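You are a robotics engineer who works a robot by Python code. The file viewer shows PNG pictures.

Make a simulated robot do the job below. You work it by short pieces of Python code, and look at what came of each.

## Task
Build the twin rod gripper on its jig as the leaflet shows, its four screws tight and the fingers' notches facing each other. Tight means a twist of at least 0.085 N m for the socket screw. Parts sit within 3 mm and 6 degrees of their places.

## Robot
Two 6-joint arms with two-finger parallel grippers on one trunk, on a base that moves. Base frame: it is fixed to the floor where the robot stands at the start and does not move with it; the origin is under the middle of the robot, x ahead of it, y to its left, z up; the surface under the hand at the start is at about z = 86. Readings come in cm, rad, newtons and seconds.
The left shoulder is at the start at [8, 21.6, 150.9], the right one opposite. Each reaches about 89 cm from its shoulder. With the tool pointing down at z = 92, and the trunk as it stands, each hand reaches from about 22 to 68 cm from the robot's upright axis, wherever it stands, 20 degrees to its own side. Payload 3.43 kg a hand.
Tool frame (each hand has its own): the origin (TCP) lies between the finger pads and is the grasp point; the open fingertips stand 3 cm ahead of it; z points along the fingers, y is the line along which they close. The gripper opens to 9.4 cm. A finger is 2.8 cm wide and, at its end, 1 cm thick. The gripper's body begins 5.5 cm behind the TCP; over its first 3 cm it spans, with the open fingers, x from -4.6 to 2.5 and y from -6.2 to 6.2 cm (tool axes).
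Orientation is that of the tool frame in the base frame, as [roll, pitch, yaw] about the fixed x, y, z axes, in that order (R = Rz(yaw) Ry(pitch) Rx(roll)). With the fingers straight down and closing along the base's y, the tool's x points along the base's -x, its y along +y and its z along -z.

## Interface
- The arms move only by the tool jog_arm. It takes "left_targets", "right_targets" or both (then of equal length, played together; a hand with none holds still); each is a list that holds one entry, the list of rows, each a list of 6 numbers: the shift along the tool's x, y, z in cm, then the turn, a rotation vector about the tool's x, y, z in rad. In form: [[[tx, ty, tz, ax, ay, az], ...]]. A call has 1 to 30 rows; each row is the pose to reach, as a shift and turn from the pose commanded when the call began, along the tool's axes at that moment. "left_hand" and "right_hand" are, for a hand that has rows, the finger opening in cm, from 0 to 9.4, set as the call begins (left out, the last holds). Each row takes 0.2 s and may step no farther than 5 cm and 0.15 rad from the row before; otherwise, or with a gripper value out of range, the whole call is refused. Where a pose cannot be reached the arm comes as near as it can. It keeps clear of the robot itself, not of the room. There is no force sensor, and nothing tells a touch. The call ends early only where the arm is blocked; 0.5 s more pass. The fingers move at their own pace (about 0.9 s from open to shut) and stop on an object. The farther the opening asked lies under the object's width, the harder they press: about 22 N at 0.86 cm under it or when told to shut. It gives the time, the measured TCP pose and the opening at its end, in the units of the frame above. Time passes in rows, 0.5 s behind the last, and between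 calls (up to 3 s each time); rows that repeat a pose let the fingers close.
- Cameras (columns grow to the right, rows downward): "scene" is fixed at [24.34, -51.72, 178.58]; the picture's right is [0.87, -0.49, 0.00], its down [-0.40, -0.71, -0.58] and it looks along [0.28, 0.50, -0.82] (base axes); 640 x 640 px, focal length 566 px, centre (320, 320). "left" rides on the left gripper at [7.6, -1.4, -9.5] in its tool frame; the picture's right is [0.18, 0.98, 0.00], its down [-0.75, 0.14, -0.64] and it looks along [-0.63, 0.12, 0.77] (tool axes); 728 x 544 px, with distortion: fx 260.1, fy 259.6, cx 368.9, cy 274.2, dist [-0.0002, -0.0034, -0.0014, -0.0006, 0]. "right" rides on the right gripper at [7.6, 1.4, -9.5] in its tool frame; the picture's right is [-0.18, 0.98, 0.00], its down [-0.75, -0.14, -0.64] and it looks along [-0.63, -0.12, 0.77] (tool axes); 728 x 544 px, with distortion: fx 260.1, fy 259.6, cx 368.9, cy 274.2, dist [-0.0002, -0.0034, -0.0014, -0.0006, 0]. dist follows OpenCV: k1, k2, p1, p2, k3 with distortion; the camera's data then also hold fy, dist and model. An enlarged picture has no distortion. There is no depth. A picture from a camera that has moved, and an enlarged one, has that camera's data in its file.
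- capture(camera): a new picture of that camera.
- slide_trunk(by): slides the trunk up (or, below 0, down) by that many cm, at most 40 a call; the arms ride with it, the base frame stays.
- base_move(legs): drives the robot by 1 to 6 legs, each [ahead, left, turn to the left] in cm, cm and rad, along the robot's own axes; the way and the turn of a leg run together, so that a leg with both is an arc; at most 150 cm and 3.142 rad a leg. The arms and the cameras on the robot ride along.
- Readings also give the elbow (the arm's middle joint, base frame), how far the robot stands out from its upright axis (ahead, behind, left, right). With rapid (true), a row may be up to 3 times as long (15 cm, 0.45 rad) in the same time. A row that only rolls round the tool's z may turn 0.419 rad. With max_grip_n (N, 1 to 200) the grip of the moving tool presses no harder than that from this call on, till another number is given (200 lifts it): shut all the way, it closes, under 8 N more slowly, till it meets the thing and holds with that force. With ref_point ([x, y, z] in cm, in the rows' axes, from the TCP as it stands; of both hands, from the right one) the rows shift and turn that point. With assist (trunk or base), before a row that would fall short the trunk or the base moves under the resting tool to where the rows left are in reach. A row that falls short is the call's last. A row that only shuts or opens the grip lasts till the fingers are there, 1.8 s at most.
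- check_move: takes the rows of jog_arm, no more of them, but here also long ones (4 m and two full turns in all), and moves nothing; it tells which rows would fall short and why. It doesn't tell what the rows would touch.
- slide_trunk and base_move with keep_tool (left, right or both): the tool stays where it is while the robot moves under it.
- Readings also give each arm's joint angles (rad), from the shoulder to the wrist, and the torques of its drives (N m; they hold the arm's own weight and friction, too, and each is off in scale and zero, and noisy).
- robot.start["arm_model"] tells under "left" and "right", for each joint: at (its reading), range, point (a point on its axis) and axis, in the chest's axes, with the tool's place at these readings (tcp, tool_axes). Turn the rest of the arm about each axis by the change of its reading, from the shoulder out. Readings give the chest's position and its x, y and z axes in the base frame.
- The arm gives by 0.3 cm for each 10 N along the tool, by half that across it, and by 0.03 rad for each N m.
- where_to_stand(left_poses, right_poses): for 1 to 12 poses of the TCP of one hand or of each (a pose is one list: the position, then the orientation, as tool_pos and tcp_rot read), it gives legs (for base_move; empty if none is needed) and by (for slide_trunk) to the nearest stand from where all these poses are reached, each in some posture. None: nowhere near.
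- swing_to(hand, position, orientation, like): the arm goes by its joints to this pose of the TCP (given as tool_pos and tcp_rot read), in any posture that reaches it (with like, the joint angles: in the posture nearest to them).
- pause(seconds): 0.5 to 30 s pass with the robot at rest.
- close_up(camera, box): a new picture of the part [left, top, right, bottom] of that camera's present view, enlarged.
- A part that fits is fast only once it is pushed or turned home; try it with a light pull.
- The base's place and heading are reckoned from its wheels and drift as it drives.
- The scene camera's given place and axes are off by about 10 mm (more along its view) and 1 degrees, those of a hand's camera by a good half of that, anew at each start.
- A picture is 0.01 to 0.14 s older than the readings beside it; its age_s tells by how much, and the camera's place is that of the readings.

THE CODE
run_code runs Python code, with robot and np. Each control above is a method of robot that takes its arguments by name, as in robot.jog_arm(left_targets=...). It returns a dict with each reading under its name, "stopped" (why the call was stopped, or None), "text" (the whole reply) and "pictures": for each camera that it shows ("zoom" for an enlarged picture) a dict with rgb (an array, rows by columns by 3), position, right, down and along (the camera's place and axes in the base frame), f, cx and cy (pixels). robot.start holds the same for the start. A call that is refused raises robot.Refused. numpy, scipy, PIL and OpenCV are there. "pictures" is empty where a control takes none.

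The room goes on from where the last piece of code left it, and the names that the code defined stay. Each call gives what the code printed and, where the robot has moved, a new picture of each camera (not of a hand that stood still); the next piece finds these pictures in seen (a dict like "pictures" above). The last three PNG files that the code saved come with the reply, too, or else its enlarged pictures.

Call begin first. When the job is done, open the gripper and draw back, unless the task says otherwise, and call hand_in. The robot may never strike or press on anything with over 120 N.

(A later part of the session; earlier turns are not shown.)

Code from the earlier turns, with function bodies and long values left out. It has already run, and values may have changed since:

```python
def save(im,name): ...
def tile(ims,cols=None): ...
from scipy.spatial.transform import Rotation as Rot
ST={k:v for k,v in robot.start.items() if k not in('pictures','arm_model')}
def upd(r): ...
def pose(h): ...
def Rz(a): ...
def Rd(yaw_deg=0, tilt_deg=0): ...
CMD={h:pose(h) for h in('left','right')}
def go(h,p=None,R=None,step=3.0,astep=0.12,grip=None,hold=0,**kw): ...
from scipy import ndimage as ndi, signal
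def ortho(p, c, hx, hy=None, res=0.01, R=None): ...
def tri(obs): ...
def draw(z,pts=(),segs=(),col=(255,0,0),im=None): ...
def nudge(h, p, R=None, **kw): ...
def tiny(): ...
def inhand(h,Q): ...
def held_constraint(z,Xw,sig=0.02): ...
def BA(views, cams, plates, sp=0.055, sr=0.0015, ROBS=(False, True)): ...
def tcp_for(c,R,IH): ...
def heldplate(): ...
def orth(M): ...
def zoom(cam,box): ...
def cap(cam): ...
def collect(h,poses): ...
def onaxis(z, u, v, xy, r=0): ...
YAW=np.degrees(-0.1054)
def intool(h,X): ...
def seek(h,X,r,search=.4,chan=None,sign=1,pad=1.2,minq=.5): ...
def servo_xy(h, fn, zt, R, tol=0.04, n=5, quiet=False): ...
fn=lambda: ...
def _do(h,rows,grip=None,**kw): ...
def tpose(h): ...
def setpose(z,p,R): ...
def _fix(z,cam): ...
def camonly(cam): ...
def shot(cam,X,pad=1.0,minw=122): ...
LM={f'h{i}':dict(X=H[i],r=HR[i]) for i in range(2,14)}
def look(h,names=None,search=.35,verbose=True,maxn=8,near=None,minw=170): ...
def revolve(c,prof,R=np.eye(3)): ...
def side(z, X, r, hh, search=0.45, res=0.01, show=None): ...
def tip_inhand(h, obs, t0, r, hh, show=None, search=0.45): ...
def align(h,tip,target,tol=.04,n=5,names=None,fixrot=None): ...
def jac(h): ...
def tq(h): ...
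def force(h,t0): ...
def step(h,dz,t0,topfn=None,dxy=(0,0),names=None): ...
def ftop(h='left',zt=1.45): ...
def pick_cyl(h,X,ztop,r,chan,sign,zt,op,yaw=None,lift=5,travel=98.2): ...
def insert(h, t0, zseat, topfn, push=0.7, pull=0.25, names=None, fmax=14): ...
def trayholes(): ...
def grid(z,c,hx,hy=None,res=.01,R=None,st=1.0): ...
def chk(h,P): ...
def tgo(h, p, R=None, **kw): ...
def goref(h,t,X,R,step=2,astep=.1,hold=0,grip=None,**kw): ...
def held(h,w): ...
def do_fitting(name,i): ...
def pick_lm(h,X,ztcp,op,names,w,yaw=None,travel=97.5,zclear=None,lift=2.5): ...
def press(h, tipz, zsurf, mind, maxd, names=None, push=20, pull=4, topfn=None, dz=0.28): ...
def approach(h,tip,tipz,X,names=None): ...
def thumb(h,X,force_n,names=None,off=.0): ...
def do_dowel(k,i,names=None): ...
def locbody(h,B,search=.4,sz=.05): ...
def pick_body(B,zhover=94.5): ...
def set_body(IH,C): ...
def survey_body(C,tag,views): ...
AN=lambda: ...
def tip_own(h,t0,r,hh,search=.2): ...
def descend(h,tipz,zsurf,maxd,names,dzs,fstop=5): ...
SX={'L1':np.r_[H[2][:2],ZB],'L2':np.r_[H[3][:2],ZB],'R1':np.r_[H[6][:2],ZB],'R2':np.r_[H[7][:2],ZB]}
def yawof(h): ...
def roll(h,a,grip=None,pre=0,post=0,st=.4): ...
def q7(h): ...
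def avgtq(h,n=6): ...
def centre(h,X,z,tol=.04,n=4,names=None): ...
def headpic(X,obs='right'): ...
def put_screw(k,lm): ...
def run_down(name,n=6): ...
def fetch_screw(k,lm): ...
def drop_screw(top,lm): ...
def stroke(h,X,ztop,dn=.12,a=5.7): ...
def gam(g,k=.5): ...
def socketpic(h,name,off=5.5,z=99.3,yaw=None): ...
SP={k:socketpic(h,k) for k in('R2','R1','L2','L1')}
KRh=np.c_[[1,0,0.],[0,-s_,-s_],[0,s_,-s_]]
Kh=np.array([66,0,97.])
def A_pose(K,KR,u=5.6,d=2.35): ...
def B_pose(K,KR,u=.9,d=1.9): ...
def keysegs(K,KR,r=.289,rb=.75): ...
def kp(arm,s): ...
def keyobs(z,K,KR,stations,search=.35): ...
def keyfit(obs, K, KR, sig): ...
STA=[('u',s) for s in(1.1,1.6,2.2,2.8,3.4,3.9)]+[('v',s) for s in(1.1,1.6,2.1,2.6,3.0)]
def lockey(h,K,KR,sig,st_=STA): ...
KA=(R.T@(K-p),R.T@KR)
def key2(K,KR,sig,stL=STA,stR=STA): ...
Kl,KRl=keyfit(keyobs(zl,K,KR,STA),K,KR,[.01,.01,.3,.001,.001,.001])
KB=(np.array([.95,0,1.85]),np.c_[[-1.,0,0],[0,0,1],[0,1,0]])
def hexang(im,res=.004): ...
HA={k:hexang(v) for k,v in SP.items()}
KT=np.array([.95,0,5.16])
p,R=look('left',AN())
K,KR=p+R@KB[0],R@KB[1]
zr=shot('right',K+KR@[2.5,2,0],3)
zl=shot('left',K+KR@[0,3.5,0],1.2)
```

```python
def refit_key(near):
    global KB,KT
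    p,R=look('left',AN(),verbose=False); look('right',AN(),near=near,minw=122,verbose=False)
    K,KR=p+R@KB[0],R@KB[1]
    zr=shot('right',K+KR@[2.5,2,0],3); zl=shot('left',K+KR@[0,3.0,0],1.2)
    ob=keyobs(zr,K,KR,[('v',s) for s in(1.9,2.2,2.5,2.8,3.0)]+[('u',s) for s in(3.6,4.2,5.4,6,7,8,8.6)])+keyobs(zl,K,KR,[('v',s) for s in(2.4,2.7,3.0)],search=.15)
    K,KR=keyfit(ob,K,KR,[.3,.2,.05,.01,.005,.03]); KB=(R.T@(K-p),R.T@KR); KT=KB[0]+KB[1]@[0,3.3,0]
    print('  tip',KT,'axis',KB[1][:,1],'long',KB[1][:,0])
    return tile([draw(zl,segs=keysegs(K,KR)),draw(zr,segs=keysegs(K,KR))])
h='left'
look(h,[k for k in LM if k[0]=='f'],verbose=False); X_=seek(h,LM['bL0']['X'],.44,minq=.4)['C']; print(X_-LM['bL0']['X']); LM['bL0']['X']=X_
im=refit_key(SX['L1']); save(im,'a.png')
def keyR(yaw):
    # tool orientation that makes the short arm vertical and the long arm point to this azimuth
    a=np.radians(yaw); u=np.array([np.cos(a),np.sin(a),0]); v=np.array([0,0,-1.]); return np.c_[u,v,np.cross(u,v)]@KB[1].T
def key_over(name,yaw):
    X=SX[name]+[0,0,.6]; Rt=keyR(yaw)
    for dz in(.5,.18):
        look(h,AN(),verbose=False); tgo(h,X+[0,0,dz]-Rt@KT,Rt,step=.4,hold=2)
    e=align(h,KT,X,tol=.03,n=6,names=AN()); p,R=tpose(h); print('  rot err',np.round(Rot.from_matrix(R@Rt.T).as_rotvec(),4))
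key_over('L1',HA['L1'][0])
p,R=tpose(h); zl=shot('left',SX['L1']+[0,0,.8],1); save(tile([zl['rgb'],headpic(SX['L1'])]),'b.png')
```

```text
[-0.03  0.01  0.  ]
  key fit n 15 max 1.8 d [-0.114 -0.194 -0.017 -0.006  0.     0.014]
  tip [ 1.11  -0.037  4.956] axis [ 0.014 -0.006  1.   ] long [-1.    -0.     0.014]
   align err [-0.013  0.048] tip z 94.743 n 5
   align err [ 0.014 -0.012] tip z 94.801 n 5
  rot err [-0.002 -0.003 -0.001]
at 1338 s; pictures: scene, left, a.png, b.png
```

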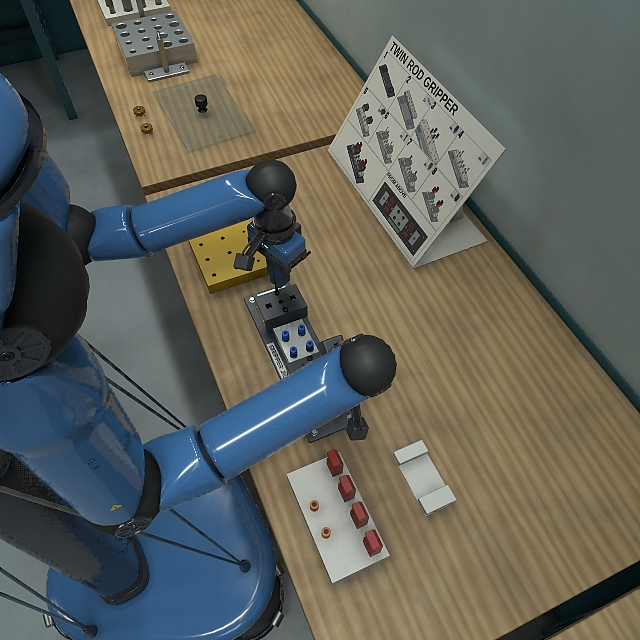

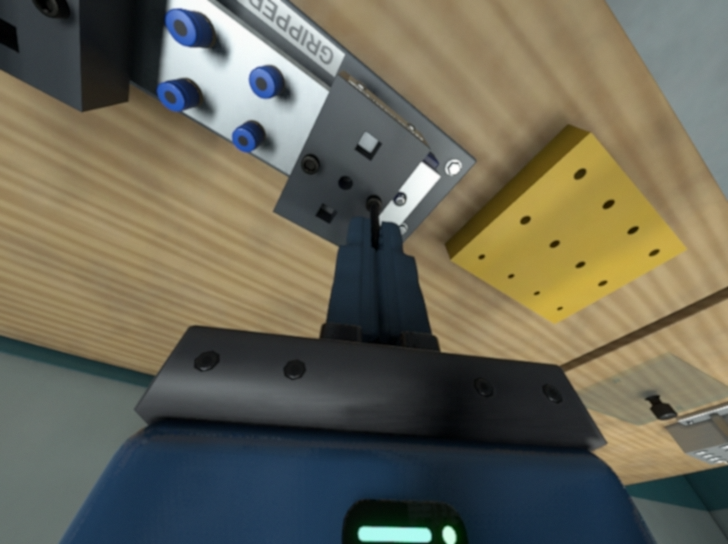

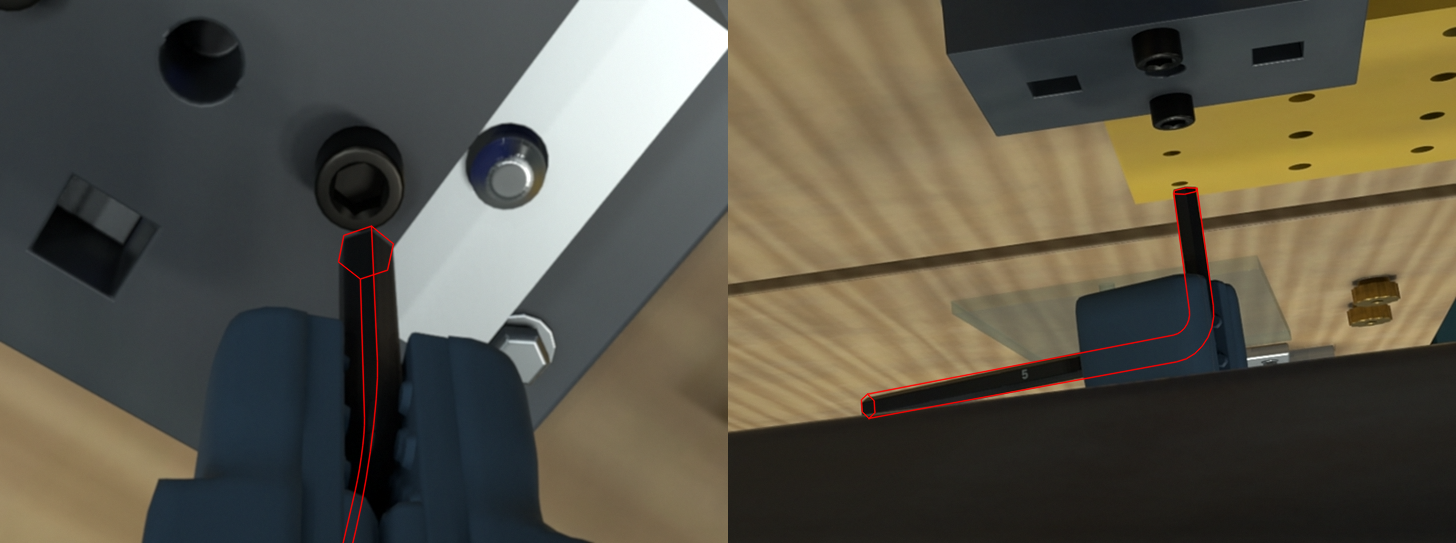

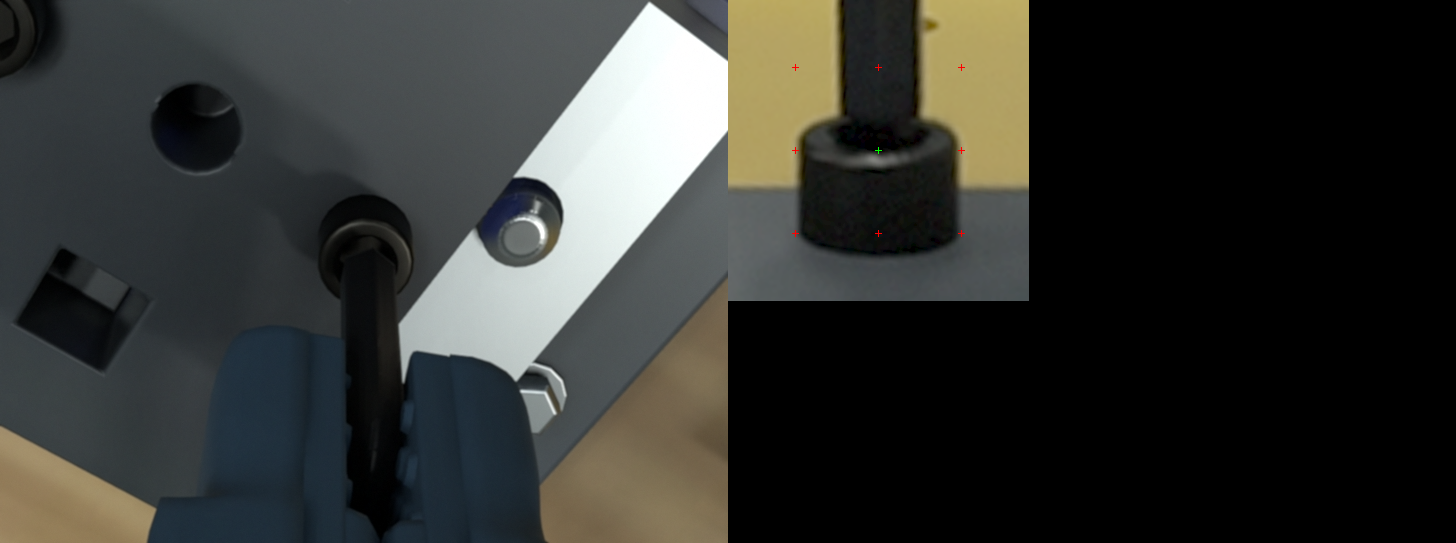

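```python
def key_down(name,fstop=4,n=7):
    X=SX[name]+[0,0,.6]; t0=tq(h)
    for i in range(n):
        go(h,CMD[h][0]+[0,0,-.13],hold=2); p,R=look(h,AN(),verbose=False); F=force(h,t0); w=p+R@KT-X
        print('   tip',w,'F',np.round(F,1))
        if F[2]>fstop: break
    return w,F,t0
w,F,t0=key_down('L1')
zl=shot('left',SX['L1']+[0,0,.8],1); save(tile([zl['rgb'],headpic(SX['L1'])]),'b.png')
```

```text
tip [-0.021  0.025  0.101] F [0.1 0.1 0.4]
   tip [-0.025  0.007 -0.015] F [-0.2 -0.1  1.3]
   tip [-0.023 -0.001 -0.152] F [-0.2 -0.1 -0. ]
   tip [-0.039  0.001 -0.251] F [ 0.9 -0.8  2.2]
   tip [-0.04   0.001 -0.244] F [ 0.2 -0.1  5.7]
at 1341 s; pictures: scene, left, b.png
```

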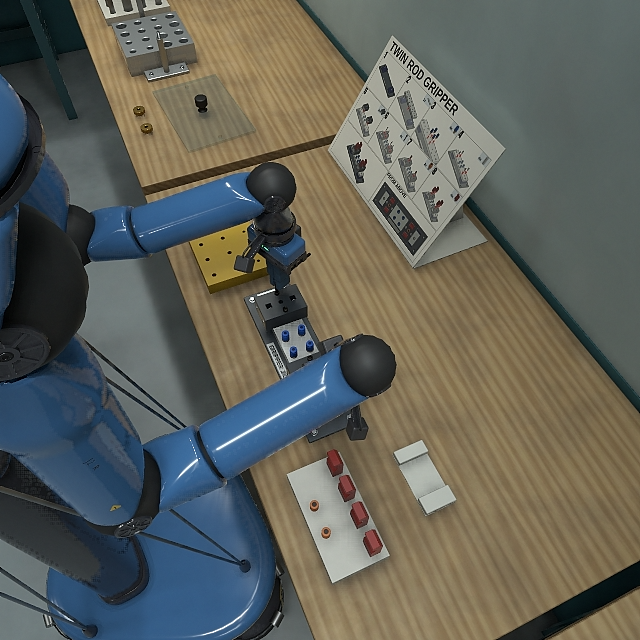

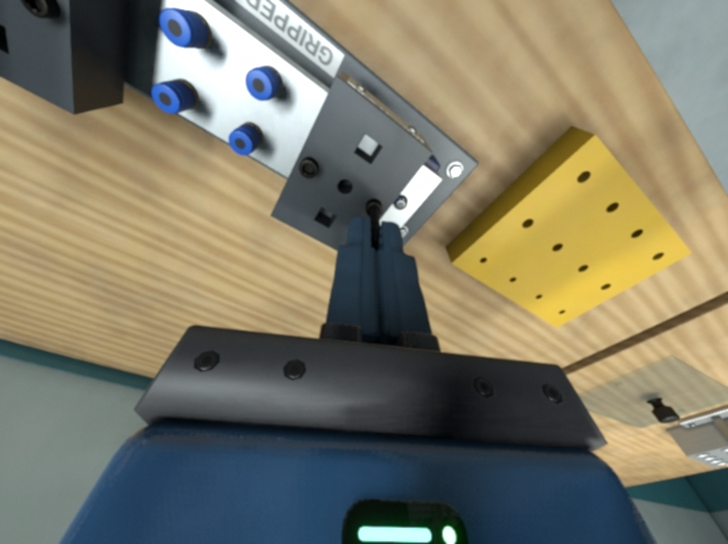

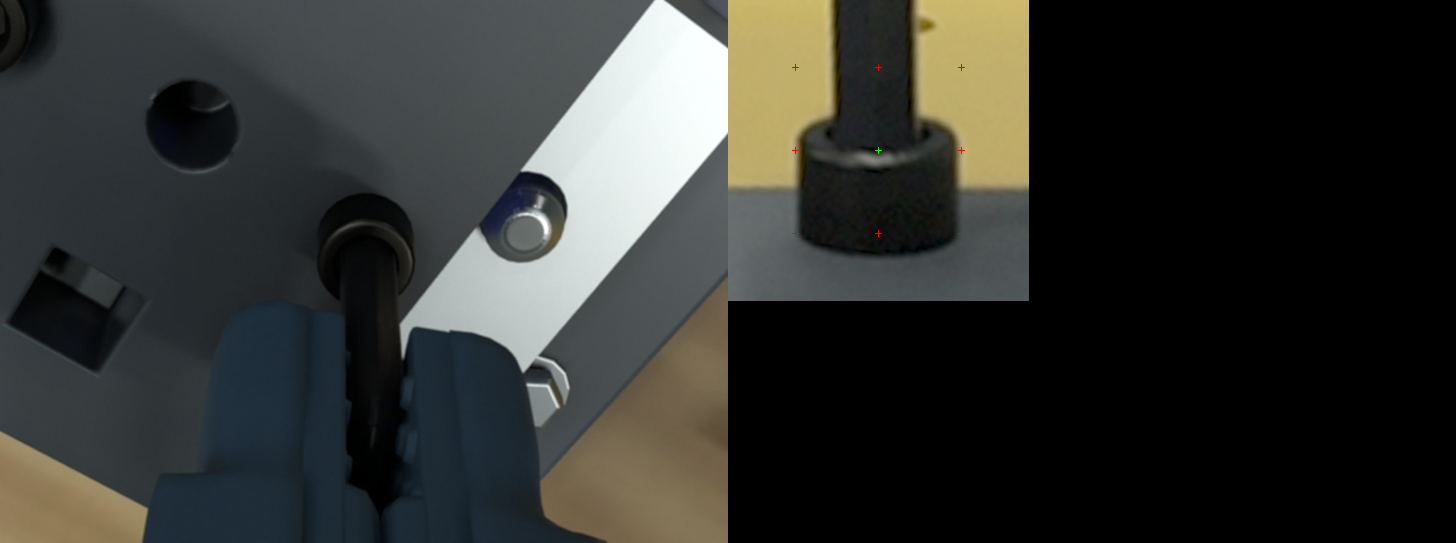

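```python
def wrench(h,t0,n=5):
    v=[tq(h)]
    for i in range(n): upd(robot.pause(seconds=.5)); v.append(tq(h))
    d=np.mean(v,0)-t0; J=jac(h); p,R=pose(h); r=R@KT/100
    # force at the key's tip plus a twist about the vertical
    Jt=J[:3]+np.cross(J[3:].T,r).T; A=np.c_[Jt.T,J[5]]; w=1/np.array([.2,.35,.15,.05,.05,.025])
    x=np.linalg.lstsq(A*w[:,None],d*w,rcond=None)[0]; return -x[:3],-x[3],d[5]   # force on the tool; twist given to the screw (clockwise +)
def base_tq(h,n=8):
    v=[]
    for i in range(n): upd(robot.pause(seconds=.5)); v.append(tq(h))
    return np.mean(v,0)
def turn(deg,n=1):
    pc,Rc=CMD[h]; goref(h,KT,pc+Rc@KT,Rz(-np.radians(deg))@Rc,astep=.04,hold=1)
go(h,CMD[h][0]+[0,0,.08],hold=1); T0=base_tq(h); print(T0-t0); T0[:5]=t0[:5]
tot=0
for i in range(8):
    turn(4); tot+=4; F,M,d7=wrench(h,T0); p,R=look(h,AN(),verbose=False)
    print(tot,'yaw',round(np.degrees(np.arctan2(*(R@KB[1][:,0])[1::-1])),1),'twist',round(M,3),'d7',round(d7,3),'F',np.round(F,1),'tip',p+R@KT-SX['L1']-[0,0,.6],'grip',ST['left_grip_width'])
    if M>.2: break
zl=shot('left',SX['L1']+[0,0,.8],1); save(tile([zl['rgb'],headpic(SX['L1'])]),'b.png')
```

```text
[-0.21  -1.376 -2.022 -0.002 -0.039  0.001]
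4 yaw 13.5 twist 0.016 d7 -0.021 F [ 0.3 -0.5  6. ] tip [-0.041 -0.01  -0.243] grip 0.44
8 yaw 9.5 twist 0.123 d7 -0.131 F [ 1.2 -0.7  6.3] tip [-0.016 -0.01  -0.277] grip 0.44
12 yaw 5.6 twist 0.129 d7 -0.138 F [ 1.  -1.   6.3] tip [-0.013 -0.004 -0.264] grip 0.44
16 yaw 1.5 twist 0.139 d7 -0.143 F [ 0.1 -0.6  6.2] tip [-0.01  -0.007 -0.272] grip 0.44
20 yaw -2.4 twist 0.151 d7 -0.153 F [ 0.2 -0.4  6.1] tip [-0.008 -0.002 -0.271] grip 0.44
24 yaw -6.3 twist 0.156 d7 -0.166 F [-0.1 -1.1  6.3] tip [ 0.    -0.008 -0.28 ] grip 0.44
28 yaw -10.4 twist 0.156 d7 -0.158 F [-0.2 -0.4  2. ] tip [ 0.001 -0.007 -0.287] grip 0.44
32 yaw -14.5 twist 0.171 d7 -0.173 F [-0.3 -0.3  1.7] tip [ 0.001 -0.002 -0.284] grip 0.45
at 1373 s; pictures: scene, left, b.png
```

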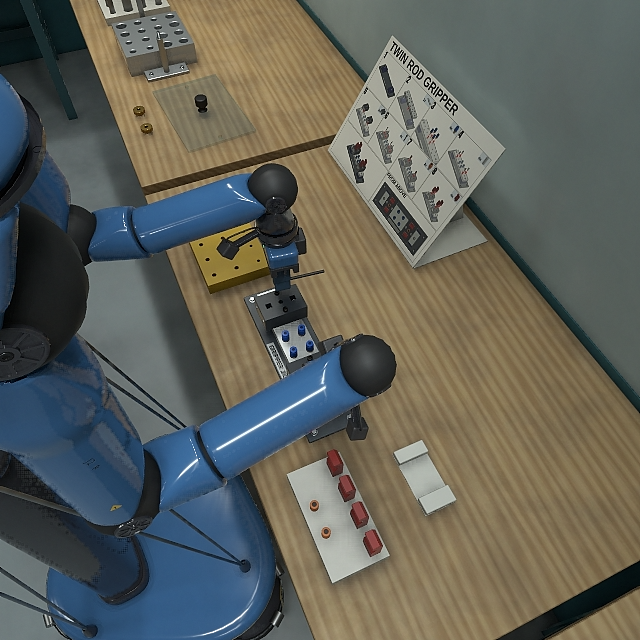

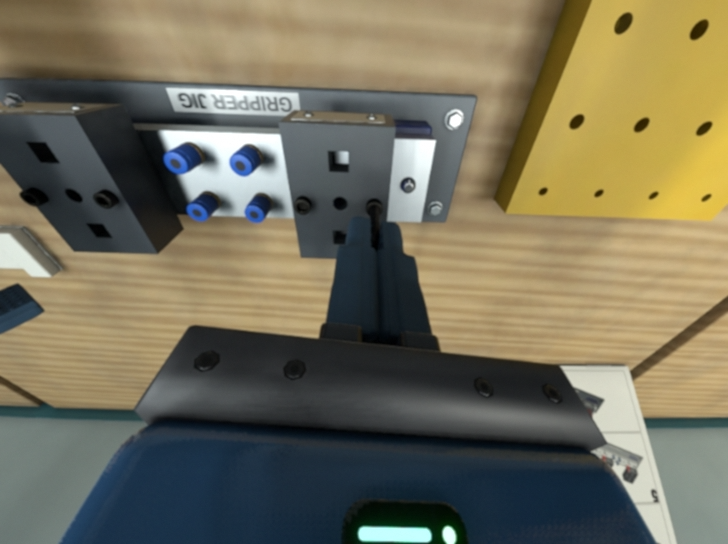

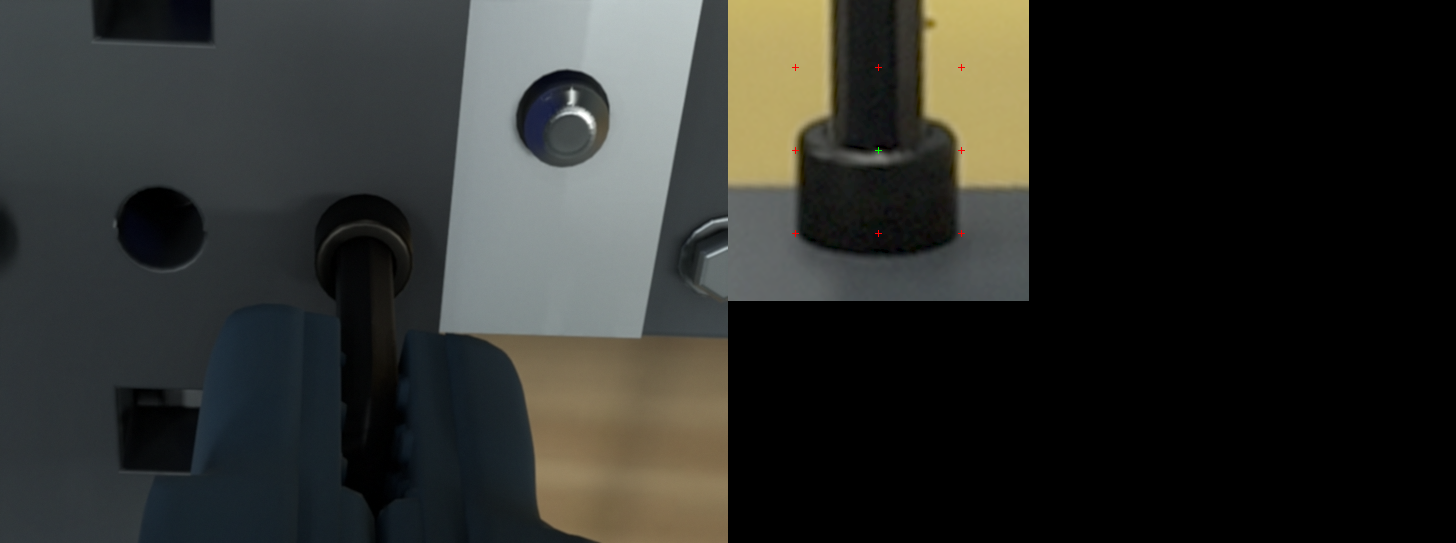

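```python
def key_out():
    turn(-3.5); go(h,CMD[h][0]+[0,0,.6],step=.2); go(h,CMD[h][0]+[0,0,.9],step=.5,hold=1); held(h,.45)
TW={'L1':.171}
def tighten(name,yaw,goal=.155):
    goref(h,KT,SX[name]+[0,0,.6+1.3],keyR(yaw),step=1.2,astep=.1,hold=2); held(h,.45)
    im=refit_key(SX[name]); save(im,'a.png')
    key_over(name,yaw); w,F,t0=key_down(name)
    if w[2]>-.17: raise RuntimeError('key not in')
    go(h,CMD[h][0]+[0,0,.08],hold=1); T0=base_tq(h); T0[:5]=t0[:5]; tot=0
    for d in (8,6,6,5,5,5,5,5):
        turn(d); tot+=d; F,M,d7=wrench(h,T0,7); p,R=look(h,AN(),verbose=False)
        print('  ',tot,'twist',round(M,3),'d7',round(d7,3),'F',np.round(F,1),'tip',p+R@KT-SX[name]-[0,0,.6])
        if M>goal and tot>=25: break
    TW[name]=M; key_out()
key_out()
tighten('L2',HA['L2'][0])
```

```text
key fit n 15 max 1.7 d [ 0.007  0.048  0.023  0.002  0.    -0.001]
  tip [ 1.102 -0.008  5.005] axis [ 0.013 -0.004  1.   ] long [-1.    -0.     0.013]
   align err [0.017 0.047] tip z 94.714 n 6
   align err [-0.046 -0.022] tip z 94.693 n 5
   align err [ 0.047 -0.004] tip z 94.659 n 5
   align err [0.068 0.003] tip z 94.652 n 5
   align err [0.065 0.003] tip z 94.646 n 5
   align err [-0.063  0.063] tip z 94.708 n 5
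   align err [-0.049 -0.045] tip z 94.662 n 5
  rot err [-0.005  0.005  0.001]
   tip [ 0.04   0.057 -0.05 ] F [-0.  -0.5  0.9]
   tip [ 0.005  0.042 -0.169] F [-0.4 -0.7  0.9]
   tip [ 0.007  0.042 -0.277] F [-1.3 -2.5  1. ]
   tip [ 0.004  0.036 -0.325] F [-0.3 -0.9  3.7]
   tip [ 0.005  0.037 -0.328] F [-0.1  0.2  7.6]
   8 twist 0.09 d7 -0.075 F [-0.2  1.2  5.3] tip [ 0.01   0.015 -0.33 ]
   14 twist 0.112 d7 -0.112 F [-1.3 -0.4  4.6] tip [ 0.004  0.016 -0.313]
   20 twist 0.113 d7 -0.114 F [-1.5 -0.3  4.2] tip [ 0.008  0.017 -0.32 ]
   25 twist 0.125 d7 -0.132 F [ 0.  -0.8  1.9] tip [ 0.01   0.015 -0.318]
   30 twist 0.172 d7 -0.175 F [-0.  -0.3  5.1] tip [ 0.02   0.01  -0.341]
at 1414 s; pictures: scene, left, a.png
```

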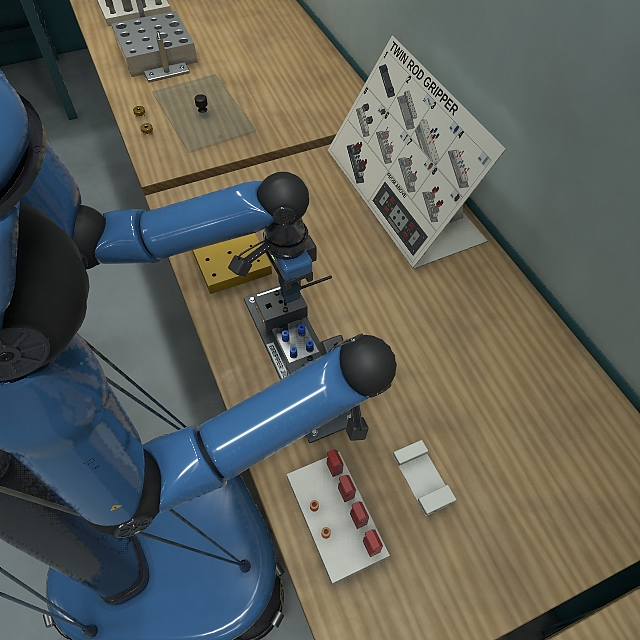

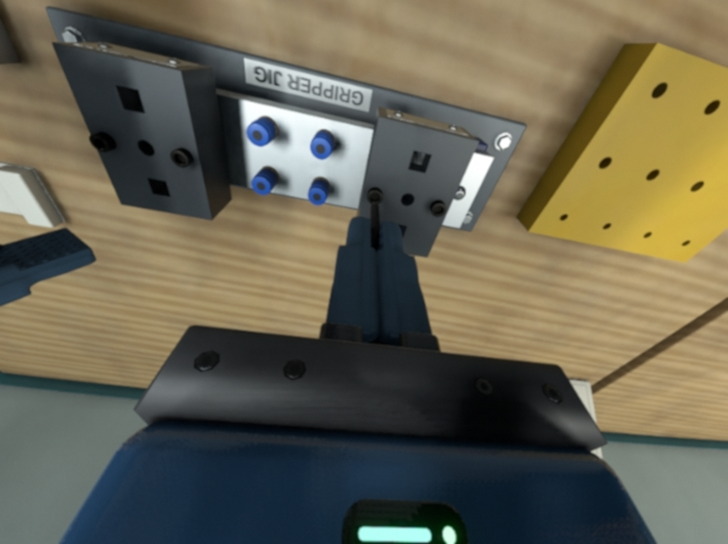

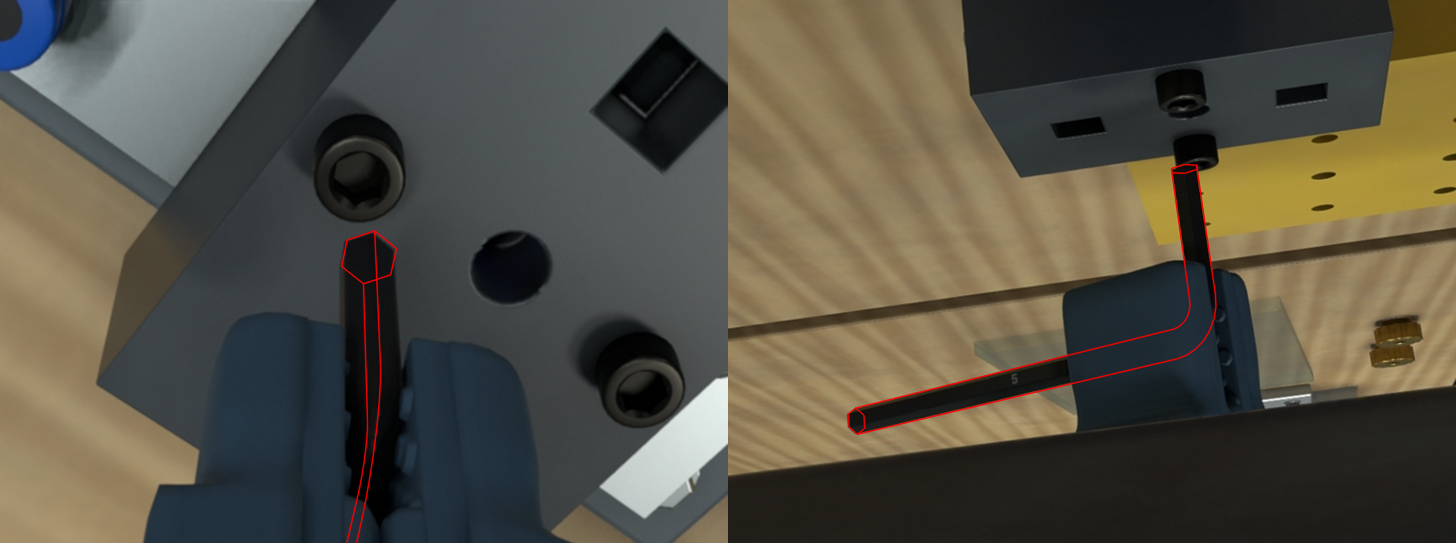

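```python
go('right',[49,-25,102],Rd(72,25),hold=2)
go(h,CMD[h][0]+[0,0,.5]); goref(h,KT,SX['R1']+[0,0,2.4],keyR(HA['R1'][0]),step=1.2,hold=1)
look(h,[k for k in LM if k[0]=='f'],verbose=False); X_=seek(h,LM['bR0']['X'],.44,minq=.4)['C']; print(X_-LM['bR0']['X']); LM['bR0']['X']=X_
tighten('R1',HA['R1'][0])
tighten('R2',HA['R2'][0]); print(TW)
```

```text
[-0.013  0.006  0.   ]
  key fit n 15 max 1.5 d [-0.006  0.007 -0.017  0.003  0.    -0.002]
  tip [ 1.1   -0.014  5.011] axis [ 0.011 -0.001  1.   ] long [-1.    -0.001  0.011]
   align err [ 0.033 -0.011] tip z 94.694 n 6
   align err [ 0.037 -0.018] tip z 94.709 n 6
   align err [ 0.034 -0.011] tip z 94.713 n 6
   align err [-0.06   0.038] tip z 94.741 n 6
   align err [-0.033  0.028] tip z 94.738 n 6
   align err [ 0.038 -0.021] tip z 94.714 n 6
   align err [ 0.044 -0.016] tip z 94.708 n 6
  rot err [-0.004 -0.001 -0.001]
   tip [-0.041  0.016  0.129] F [ 0.2  0.1 -0.4]
   tip [-0.007  0.007 -0.075] F [0.6 0.1 0.8]
   tip [ 0.006  0.012 -0.309] F [ 0.   0.1 -0.8]
   tip [ 0.02   0.005 -0.333] F [-0.1  0.1  0.1]
   tip [ 0.012  0.01  -0.347] F [1.2 0.  3.7]
   tip [ 0.014  0.007 -0.346] F [-0.4  1.3  9.1]
   8 twist 0.023 d7 0.004 F [0.9 2.2 9.6] tip [ 0.021 -0.018 -0.357]
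   14 twist 0.089 d7 -0.082 F [ 0.9 -0.   7. ] tip [ 0.016 -0.008 -0.338]
   20 twist 0.104 d7 -0.095 F [1.  0.1 7.1] tip [ 0.015 -0.009 -0.345]
   25 twist 0.106 d7 -0.097 F [0.9 0.1 7. ] tip [ 0.025 -0.014 -0.361]
   30 twist 0.13 d7 -0.11 F [0.8 1.7 3.9] tip [ 0.01  -0.017 -0.321]
   35 twist 0.128 d7 -0.111 F [0.4 1.7 6.6] tip [ 0.025 -0.015 -0.354]
   40 twist 0.156 d7 -0.138 F [0.6 1.9 6.9] tip [ 0.017 -0.018 -0.354]
  key fit n 15 max 0.8 d [0.003 0.045 0.017 0.002 0.    0.002]
  tip [1.105 0.009 5.056] axis [0.013 0.001 1.   ] long [-1.    -0.001  0.013]
   align err [ 0.031 -0.01 ] tip z 94.658 n 6
   align err [0.02  0.006] tip z 94.682 n 6
  rot err [-0.002 -0.003  0.003]
   tip [0.051 0.055 0.032] F [-0.2  0.3  1.2]
   tip [ 0.072  0.009 -0.134] F [ 0.1 -0.2 -0.4]
   tip [ 0.045  0.01  -0.231] F [-0.4  0.   0.7]
   tip [ 0.05   0.011 -0.394] F [-0.2 -0.1  0.2]
   tip [ 0.054  0.035 -0.399] F [-1.5 -1.5  0.5]
   tip [ 0.059  0.035 -0.413] F [-1.  -0.3  3.8]
   tip [ 0.056  0.031 -0.407] F [-0.9  0.8  9.1]
   8 twist 0.068 d7 -0.055 F [-0.1  1.3  6.3] tip [ 0.031  0.016 -0.396]
   14 twist 0.076 d7 -0.061 F [0.  1.4 6.5] tip [ 0.043  0.01  -0.397]
   20 twist 0.113 d7 -0.101 F [-0.2  1.4  6.3] tip [ 0.058  0.01  -0.422]
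   25 twist 0.095 d7 -0.089 F [-0.6  1.2  8.9] tip [ 0.054  0.007 -0.416]
   30 twist 0.118 d7 -0.115 F [-0.6  0.8  6.6] tip [ 0.067 -0.003 -0.428]
   35 twist 0.124 d7 -0.119 F [-0.4  1.   6.4] tip [ 0.059 -0.004 -0.415]
   40 twist 0.121 d7 -0.138 F [-1.6 -0.4  6.4] tip [ 0.078 -0.008 -0.444]
   45 twist 0.132 d7 -0.14 F [-0.4 -0.9  7.3] tip [ 0.065 -0.015 -0.423]
{'L1': 0.171, 'L2': np.float64(0.17170126159887347), 'R1': np.float64(0.15620988814775072), 'R2': np.float64(0.13185316344882786)}
at 1520 s; pictures: scene, right, left, a.png
```

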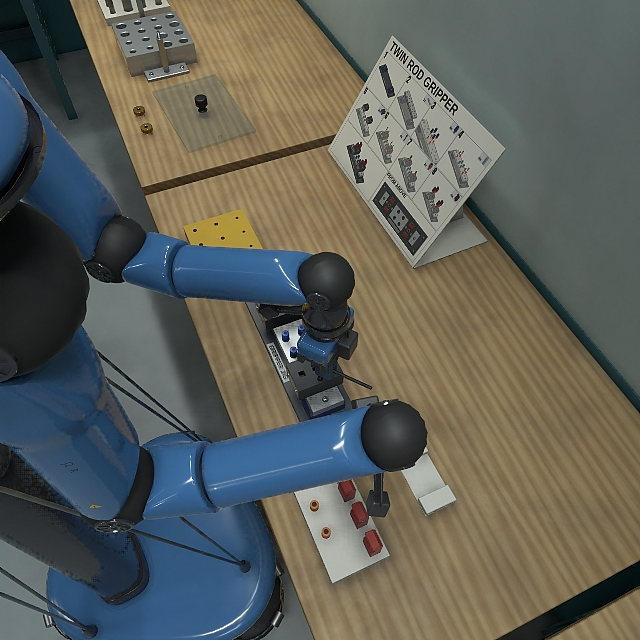

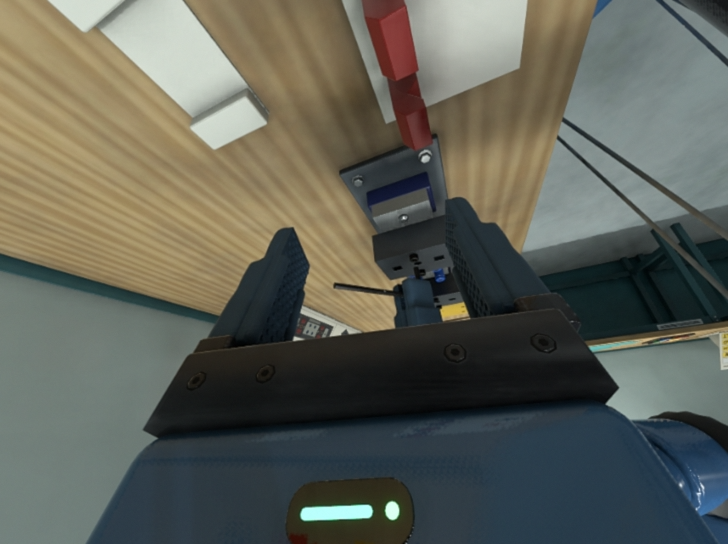

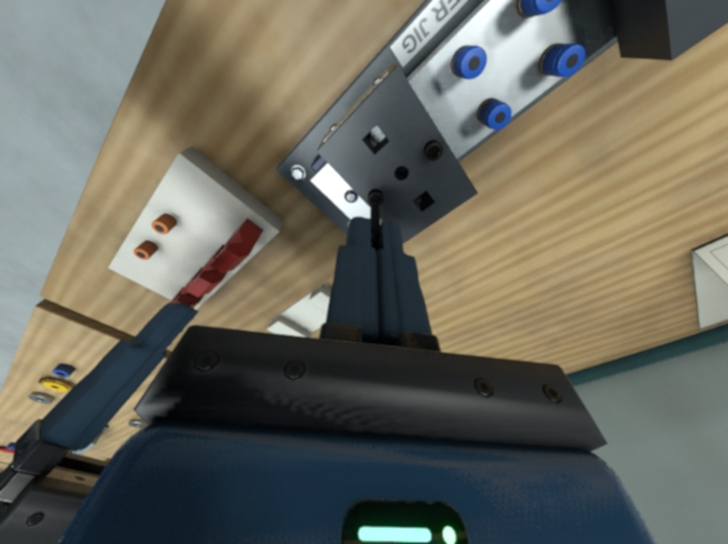

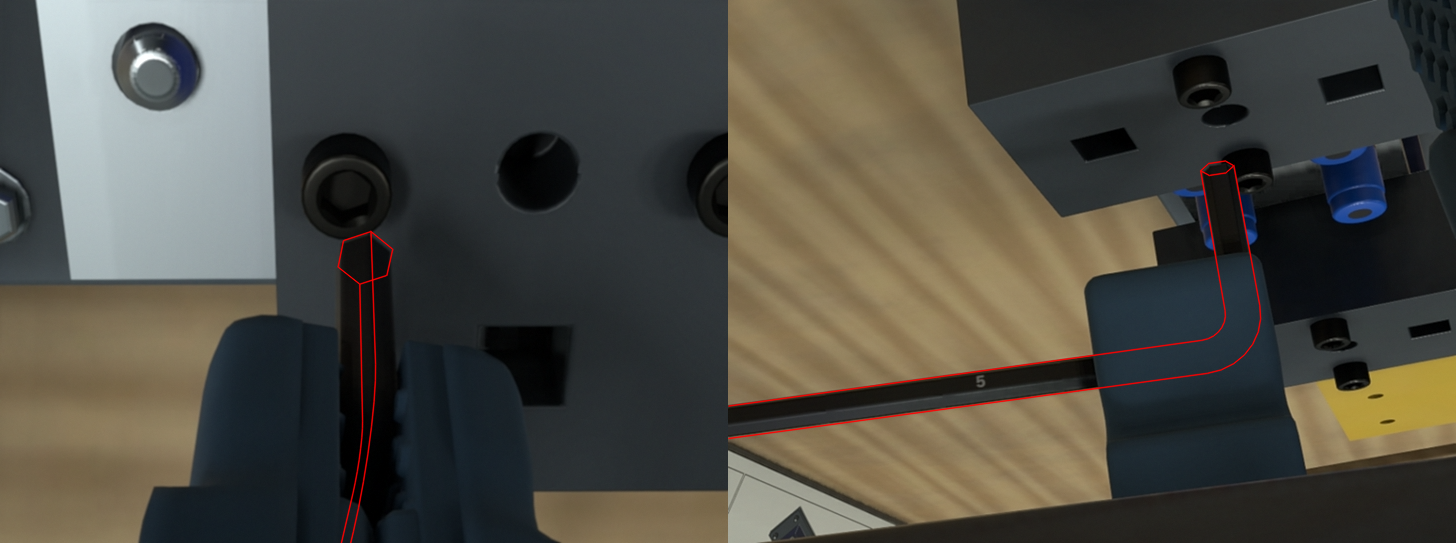

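```python
go(h,CMD[h][0]+[0,0,.5]); go(h,R=Rd(YAW))
SP2={k:socketpic(h,k,z=101.3) for k in('R2','R1','L2','L1')}
HA2={k:hexang(v) for k,v in SP2.items()}; print(HA,HA2,sep='\n')
save(tile([gam(v*1.5 if v.max()<160 else v) for v in SP2.values()]),'b.png')
def retighten(name,yaw,steps):
    goref(h,KT,SX[name]+[0,0,.6+1.3],keyR(yaw),step=1.2,astep=.1,hold=2); held(h,.45)
    refit_key(SX[name]); key_over(name,yaw); w,F,t0=key_down(name)
    if w[2]>-.17: raise RuntimeError('key not in')
    go(h,CMD[h][0]+[0,0,.15],hold=1); T0=base_tq(h,14); T0[:5]=t0[:5]; tot=0
    for d in steps:
        turn(d); tot+=d; F,M,d7=wrench(h,T0,12); print('  ',tot,'twist',round(M,3),'d7',round(d7,3),'F',np.round(F,1))
    TW[name]=M; key_out()
retighten('R1',HA2['R1'][0],(10,5,4)); retighten('R2',HA2['R2'][0],(10,5,4))
```

```text
{'R2': (np.float64(-16.5), np.float64(0.84)), 'R1': (np.float64(-19.8), np.float64(0.85)), 'L2': (np.float64(21.7), np.float64(0.85)), 'L1': (np.float64(17.3), np.float64(0.84))}
{'R2': (np.float64(7.0), np.float64(0.87)), 'R1': (np.float64(8.8), np.float64(0.87)), 'L2': (np.float64(0.3), np.float64(0.87)), 'L1': (np.float64(-5.5), np.float64(0.85))}
  key fit n 15 max 0.4 d [-0.032 -0.067 -0.007 -0.001  0.     0.004]
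  tip [ 1.15  -0.     4.989] axis [0.018 0.    1.   ] long [-1.    -0.001  0.018]
   align err [0.061 0.048] tip z 94.842 n 6
   align err [0.043 0.032] tip z 94.802 n 6
   align err [0.035 0.035] tip z 94.807 n 6
   align err [-0.034 -0.057] tip z 94.861 n 6
   align err [-0.044 -0.042] tip z 94.843 n 6
   align err [-0.041 -0.041] tip z 94.843 n 6
   align err [0.001 0.052] tip z 94.806 n 6
  rot err [ 0.001 -0.005  0.006]
   tip [-0.064 -0.024  0.094] F [ 0.2 -0.3 -0.5]
   tip [-0.048 -0.029  0.013] F [-0.4 -0.   0.9]
   tip [-0.015 -0.006 -0.083] F [1.4 2.1 2. ]
   tip [-0.007 -0.013 -0.102] F [1.5 2.8 4.6]
Traceback (most recent call last):
  File "code89", line 14, in <module>
    retighten('R1',HA2['R1'][0],(10,5,4)); retighten('R2',HA2['R2'][0],(10,5,4))
    ~~~~~~~~~^^^^^^^^^^^^^^^^^^^^^^^^^^^^
  File "code89", line 9, in retighten
    if w[2]>-.17: raise RuntimeError('key not in')
                  ^^^^^^^^^^^^^^^^^^^^^^^^^^^^^^^^
RuntimeError: key not in
at 1539 s; pictures: scene, left, b.png
```

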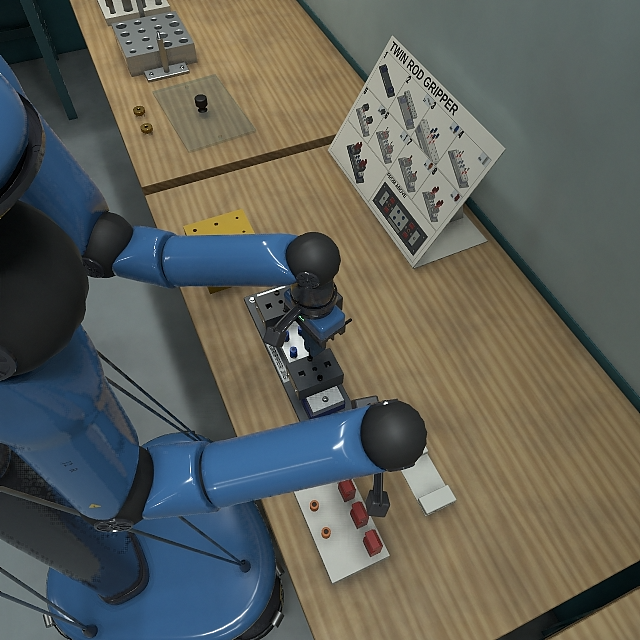

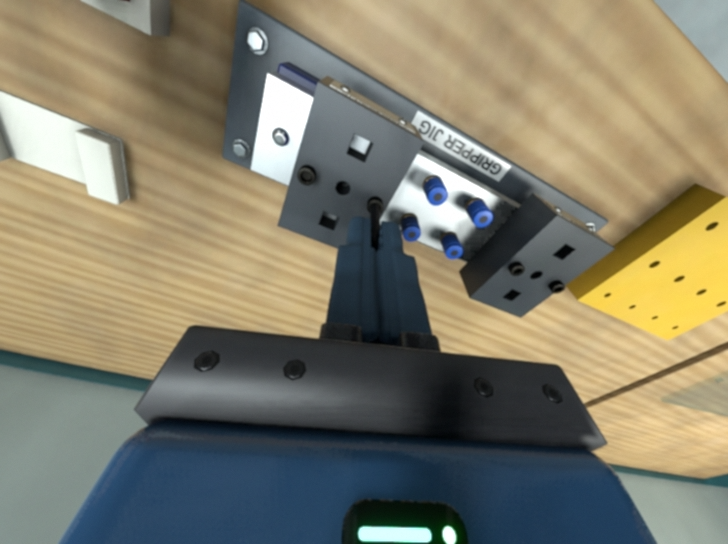

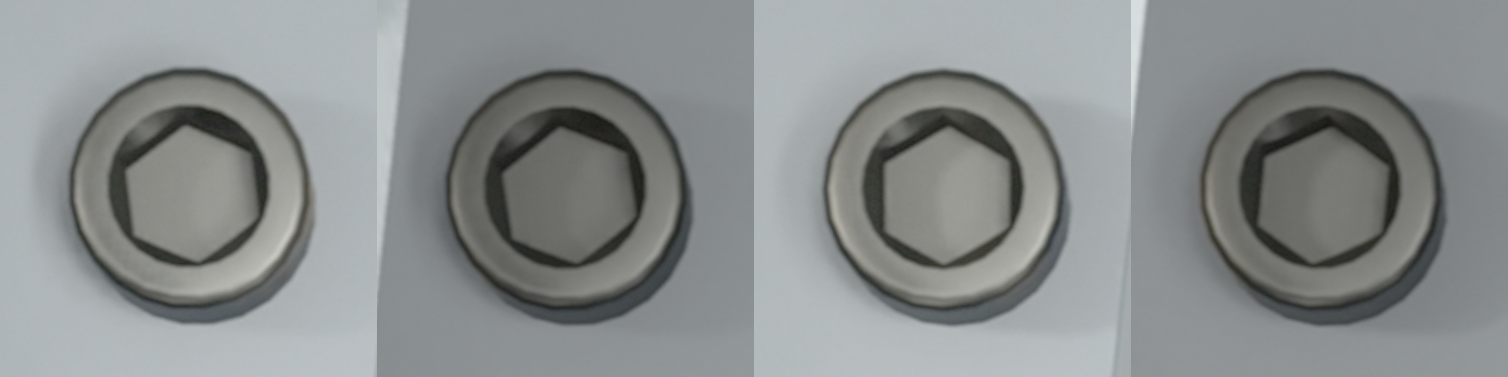

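```python
def settle_key(name):
    X=SX[name]+[0,0,.6]
    go(h,CMD[h][0]+[0,0,.35],hold=1); align(h,KT,X,tol=.03,n=4,names=AN()); return key_down(name)
def finish(name,w,t0,steps):
    if w[2]>-.2: raise RuntimeError('key not in')
    go(h,CMD[h][0]+[0,0,.15],hold=1); T0=base_tq(h,14); T0[:5]=t0[:5]; tot=0
    for d in steps:
        turn(d); tot+=d; F,M,d7=wrench(h,T0,12); print('  ',tot,'twist',round(M,3),'d7',round(d7,3),'F',np.round(F,1))
    TW[name]=M; key_out()
w,F,t0=settle_key('R1'); finish('R1',w,t0,(11,5,4))
goref(h,KT,SX['R2']+[0,0,1.9],keyR(HA2['R2'][0]),step=1.2,hold=2); refit_key(SX['R2']); key_over('R2',HA2['R2'][0]); w,F,t0=key_down('R2')
if w[2]>-.2: w,F,t0=settle_key('R2')
finish('R2',w,t0,(11,5,4)); print(TW); tiny()
```

```text
align err [0.058 0.176] tip z 94.666 n 6
   align err [-0.072 -0.038] tip z 94.644 n 6
   align err [-0.063 -0.045] tip z 94.649 n 6
   align err [ 0.036 -0.003] tip z 94.617 n 6
   align err [0.059 0.008] tip z 94.667 n 6
   tip [-0.026 -0.028 -0.029] F [ 0.1  0.1 -0.3]
   tip [-0.001  0.007 -0.114] F [0.4 1.  2.7]
   tip [ 0.007  0.009 -0.323] F [-0.2  0.4  0.4]
   tip [-0.005  0.022 -0.364] F [ 1.3 -0.   3.8]
   tip [-0.006  0.022 -0.36 ] F [0.5 0.8 8.6]
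   11 twist 0.119 d7 -0.102 F [1.3 1.4 2.2]
   16 twist 0.166 d7 -0.14 F [1.2 2.1 5.2]
   20 twist 0.156 d7 -0.13 F [1.3 2.  5.2]
  key fit n 15 max 0.6 d [-0.014  0.042 -0.002  0.     0.    -0.001]
  tip [ 1.16  -0.002  5.031] axis [0.016 0.    1.   ] long [-1.    -0.001  0.016]
   align err [-0.032 -0.044] tip z 94.77 n 6
   align err [0.02  0.014] tip z 94.746 n 6
  rot err [-0.001 -0.001  0.005]
   tip [0.05  0.022 0.028] F [ 0.4 -0.3 -1.1]
   tip [-0.023  0.056 -0.11 ] F [ 0.4 -0.5 -0.4]
   tip [-0.029  0.031 -0.244] F [ 0.  -0.5 -0.7]
   tip [-0.029  0.031 -0.359] F [-0.2 -0.1  0.1]
   tip [-0.028  0.028 -0.361] F [-0.2  0.3  3.2]
   tip [-0.018  0.024 -0.375] F [1.  0.6 9.1]
   11 twist 0.141 d7 -0.132 F [2.3 0.8 4.6]
   16 twist 0.15 d7 -0.135 F [0.9 1.3 4. ]
   20 twist 0.141 d7 -0.143 F [ 0.  -0.   3.9]
{'L1': 0.171, 'L2': np.float64(0.17170126159887347), 'R1': np.float64(0.15596639546743787), 'R2': np.float64(0.14072680381267802)}
at 1615 s; pictures: scene, left, t.png
```

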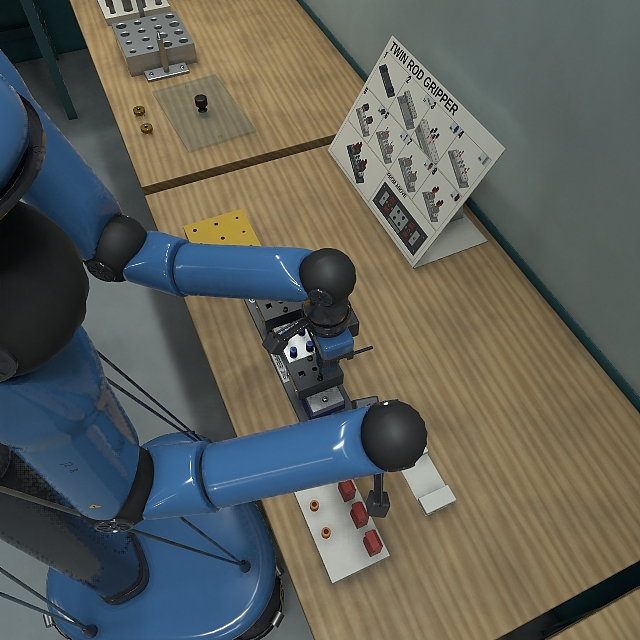

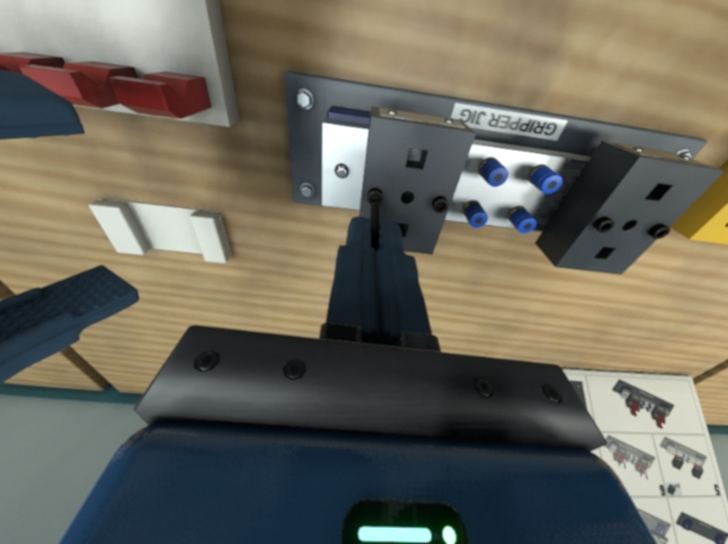

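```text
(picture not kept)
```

```python
go('left',CMD['left'][0]+[0,0,1]); goref('left',KT,[60,2,98],Rd(0),step=1.5); held('left',.45)
pb,Rb=tcp_for(Kh,KRh,KB); go('left',pb,Rb,step=1.2,astep=.08,hold=1); held('left',.45)
pa,Ra=A_pose(Kh,KRh)
go('right',[58,-26,103],Rd(40,15),grip=2.2); go('right',pa+[0,-12,6],Ra); go('right',pa-Ra[:,2]*2.2,Ra,step=1.2,hold=2)
p,R=pose('left'); K,KR=p+R@KB[0],R@KB[1]
def keyR_only(K,KR):
    z=shot('right',K+KR@[2.5,1.6,0],2.8); ob=keyobs(z,K,KR,[('v',s) for s in(2.0,2.3,2.6,2.9)]+[('u',s) for s in(3.3,3.6,3.9,4.2,5.4,6)])
    k,r=keyfit(ob,K,KR,[.3,.3,.02,.003,.003,.01]); return k,r,z
K,KR,z=keyR_only(K,KR); p,R=pose('right'); print(R.T@(K-p))
nudge('right',*A_pose(K,KR),step=.7,hold=2)
K,KR,z=keyR_only(K,KR); p,R=pose('right'); print(R.T@(K-p),R.T@KR)
zl=shot('left',K+KR@[4,0,0],2.5)
save(tile([draw(z,segs=keysegs(K,KR)),zl['rgb']]),'a.png')
```

```text
key fit n 4 max 0.2 d [-0.     0.028 -0.    -0.     0.     0.001]
[ 5.188 -0.02   4.1  ]
  key fit n 4 max 0.0 d [-0.    -0.018  0.    -0.    -0.    -0.   ]
[ 5.62  -0.096  2.558] [[-1.    -0.004 -0.001]
 [ 0.004 -1.     0.001]
 [-0.001  0.001  1.   ]]
at 1629 s; pictures: scene, right, left, a.png
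```

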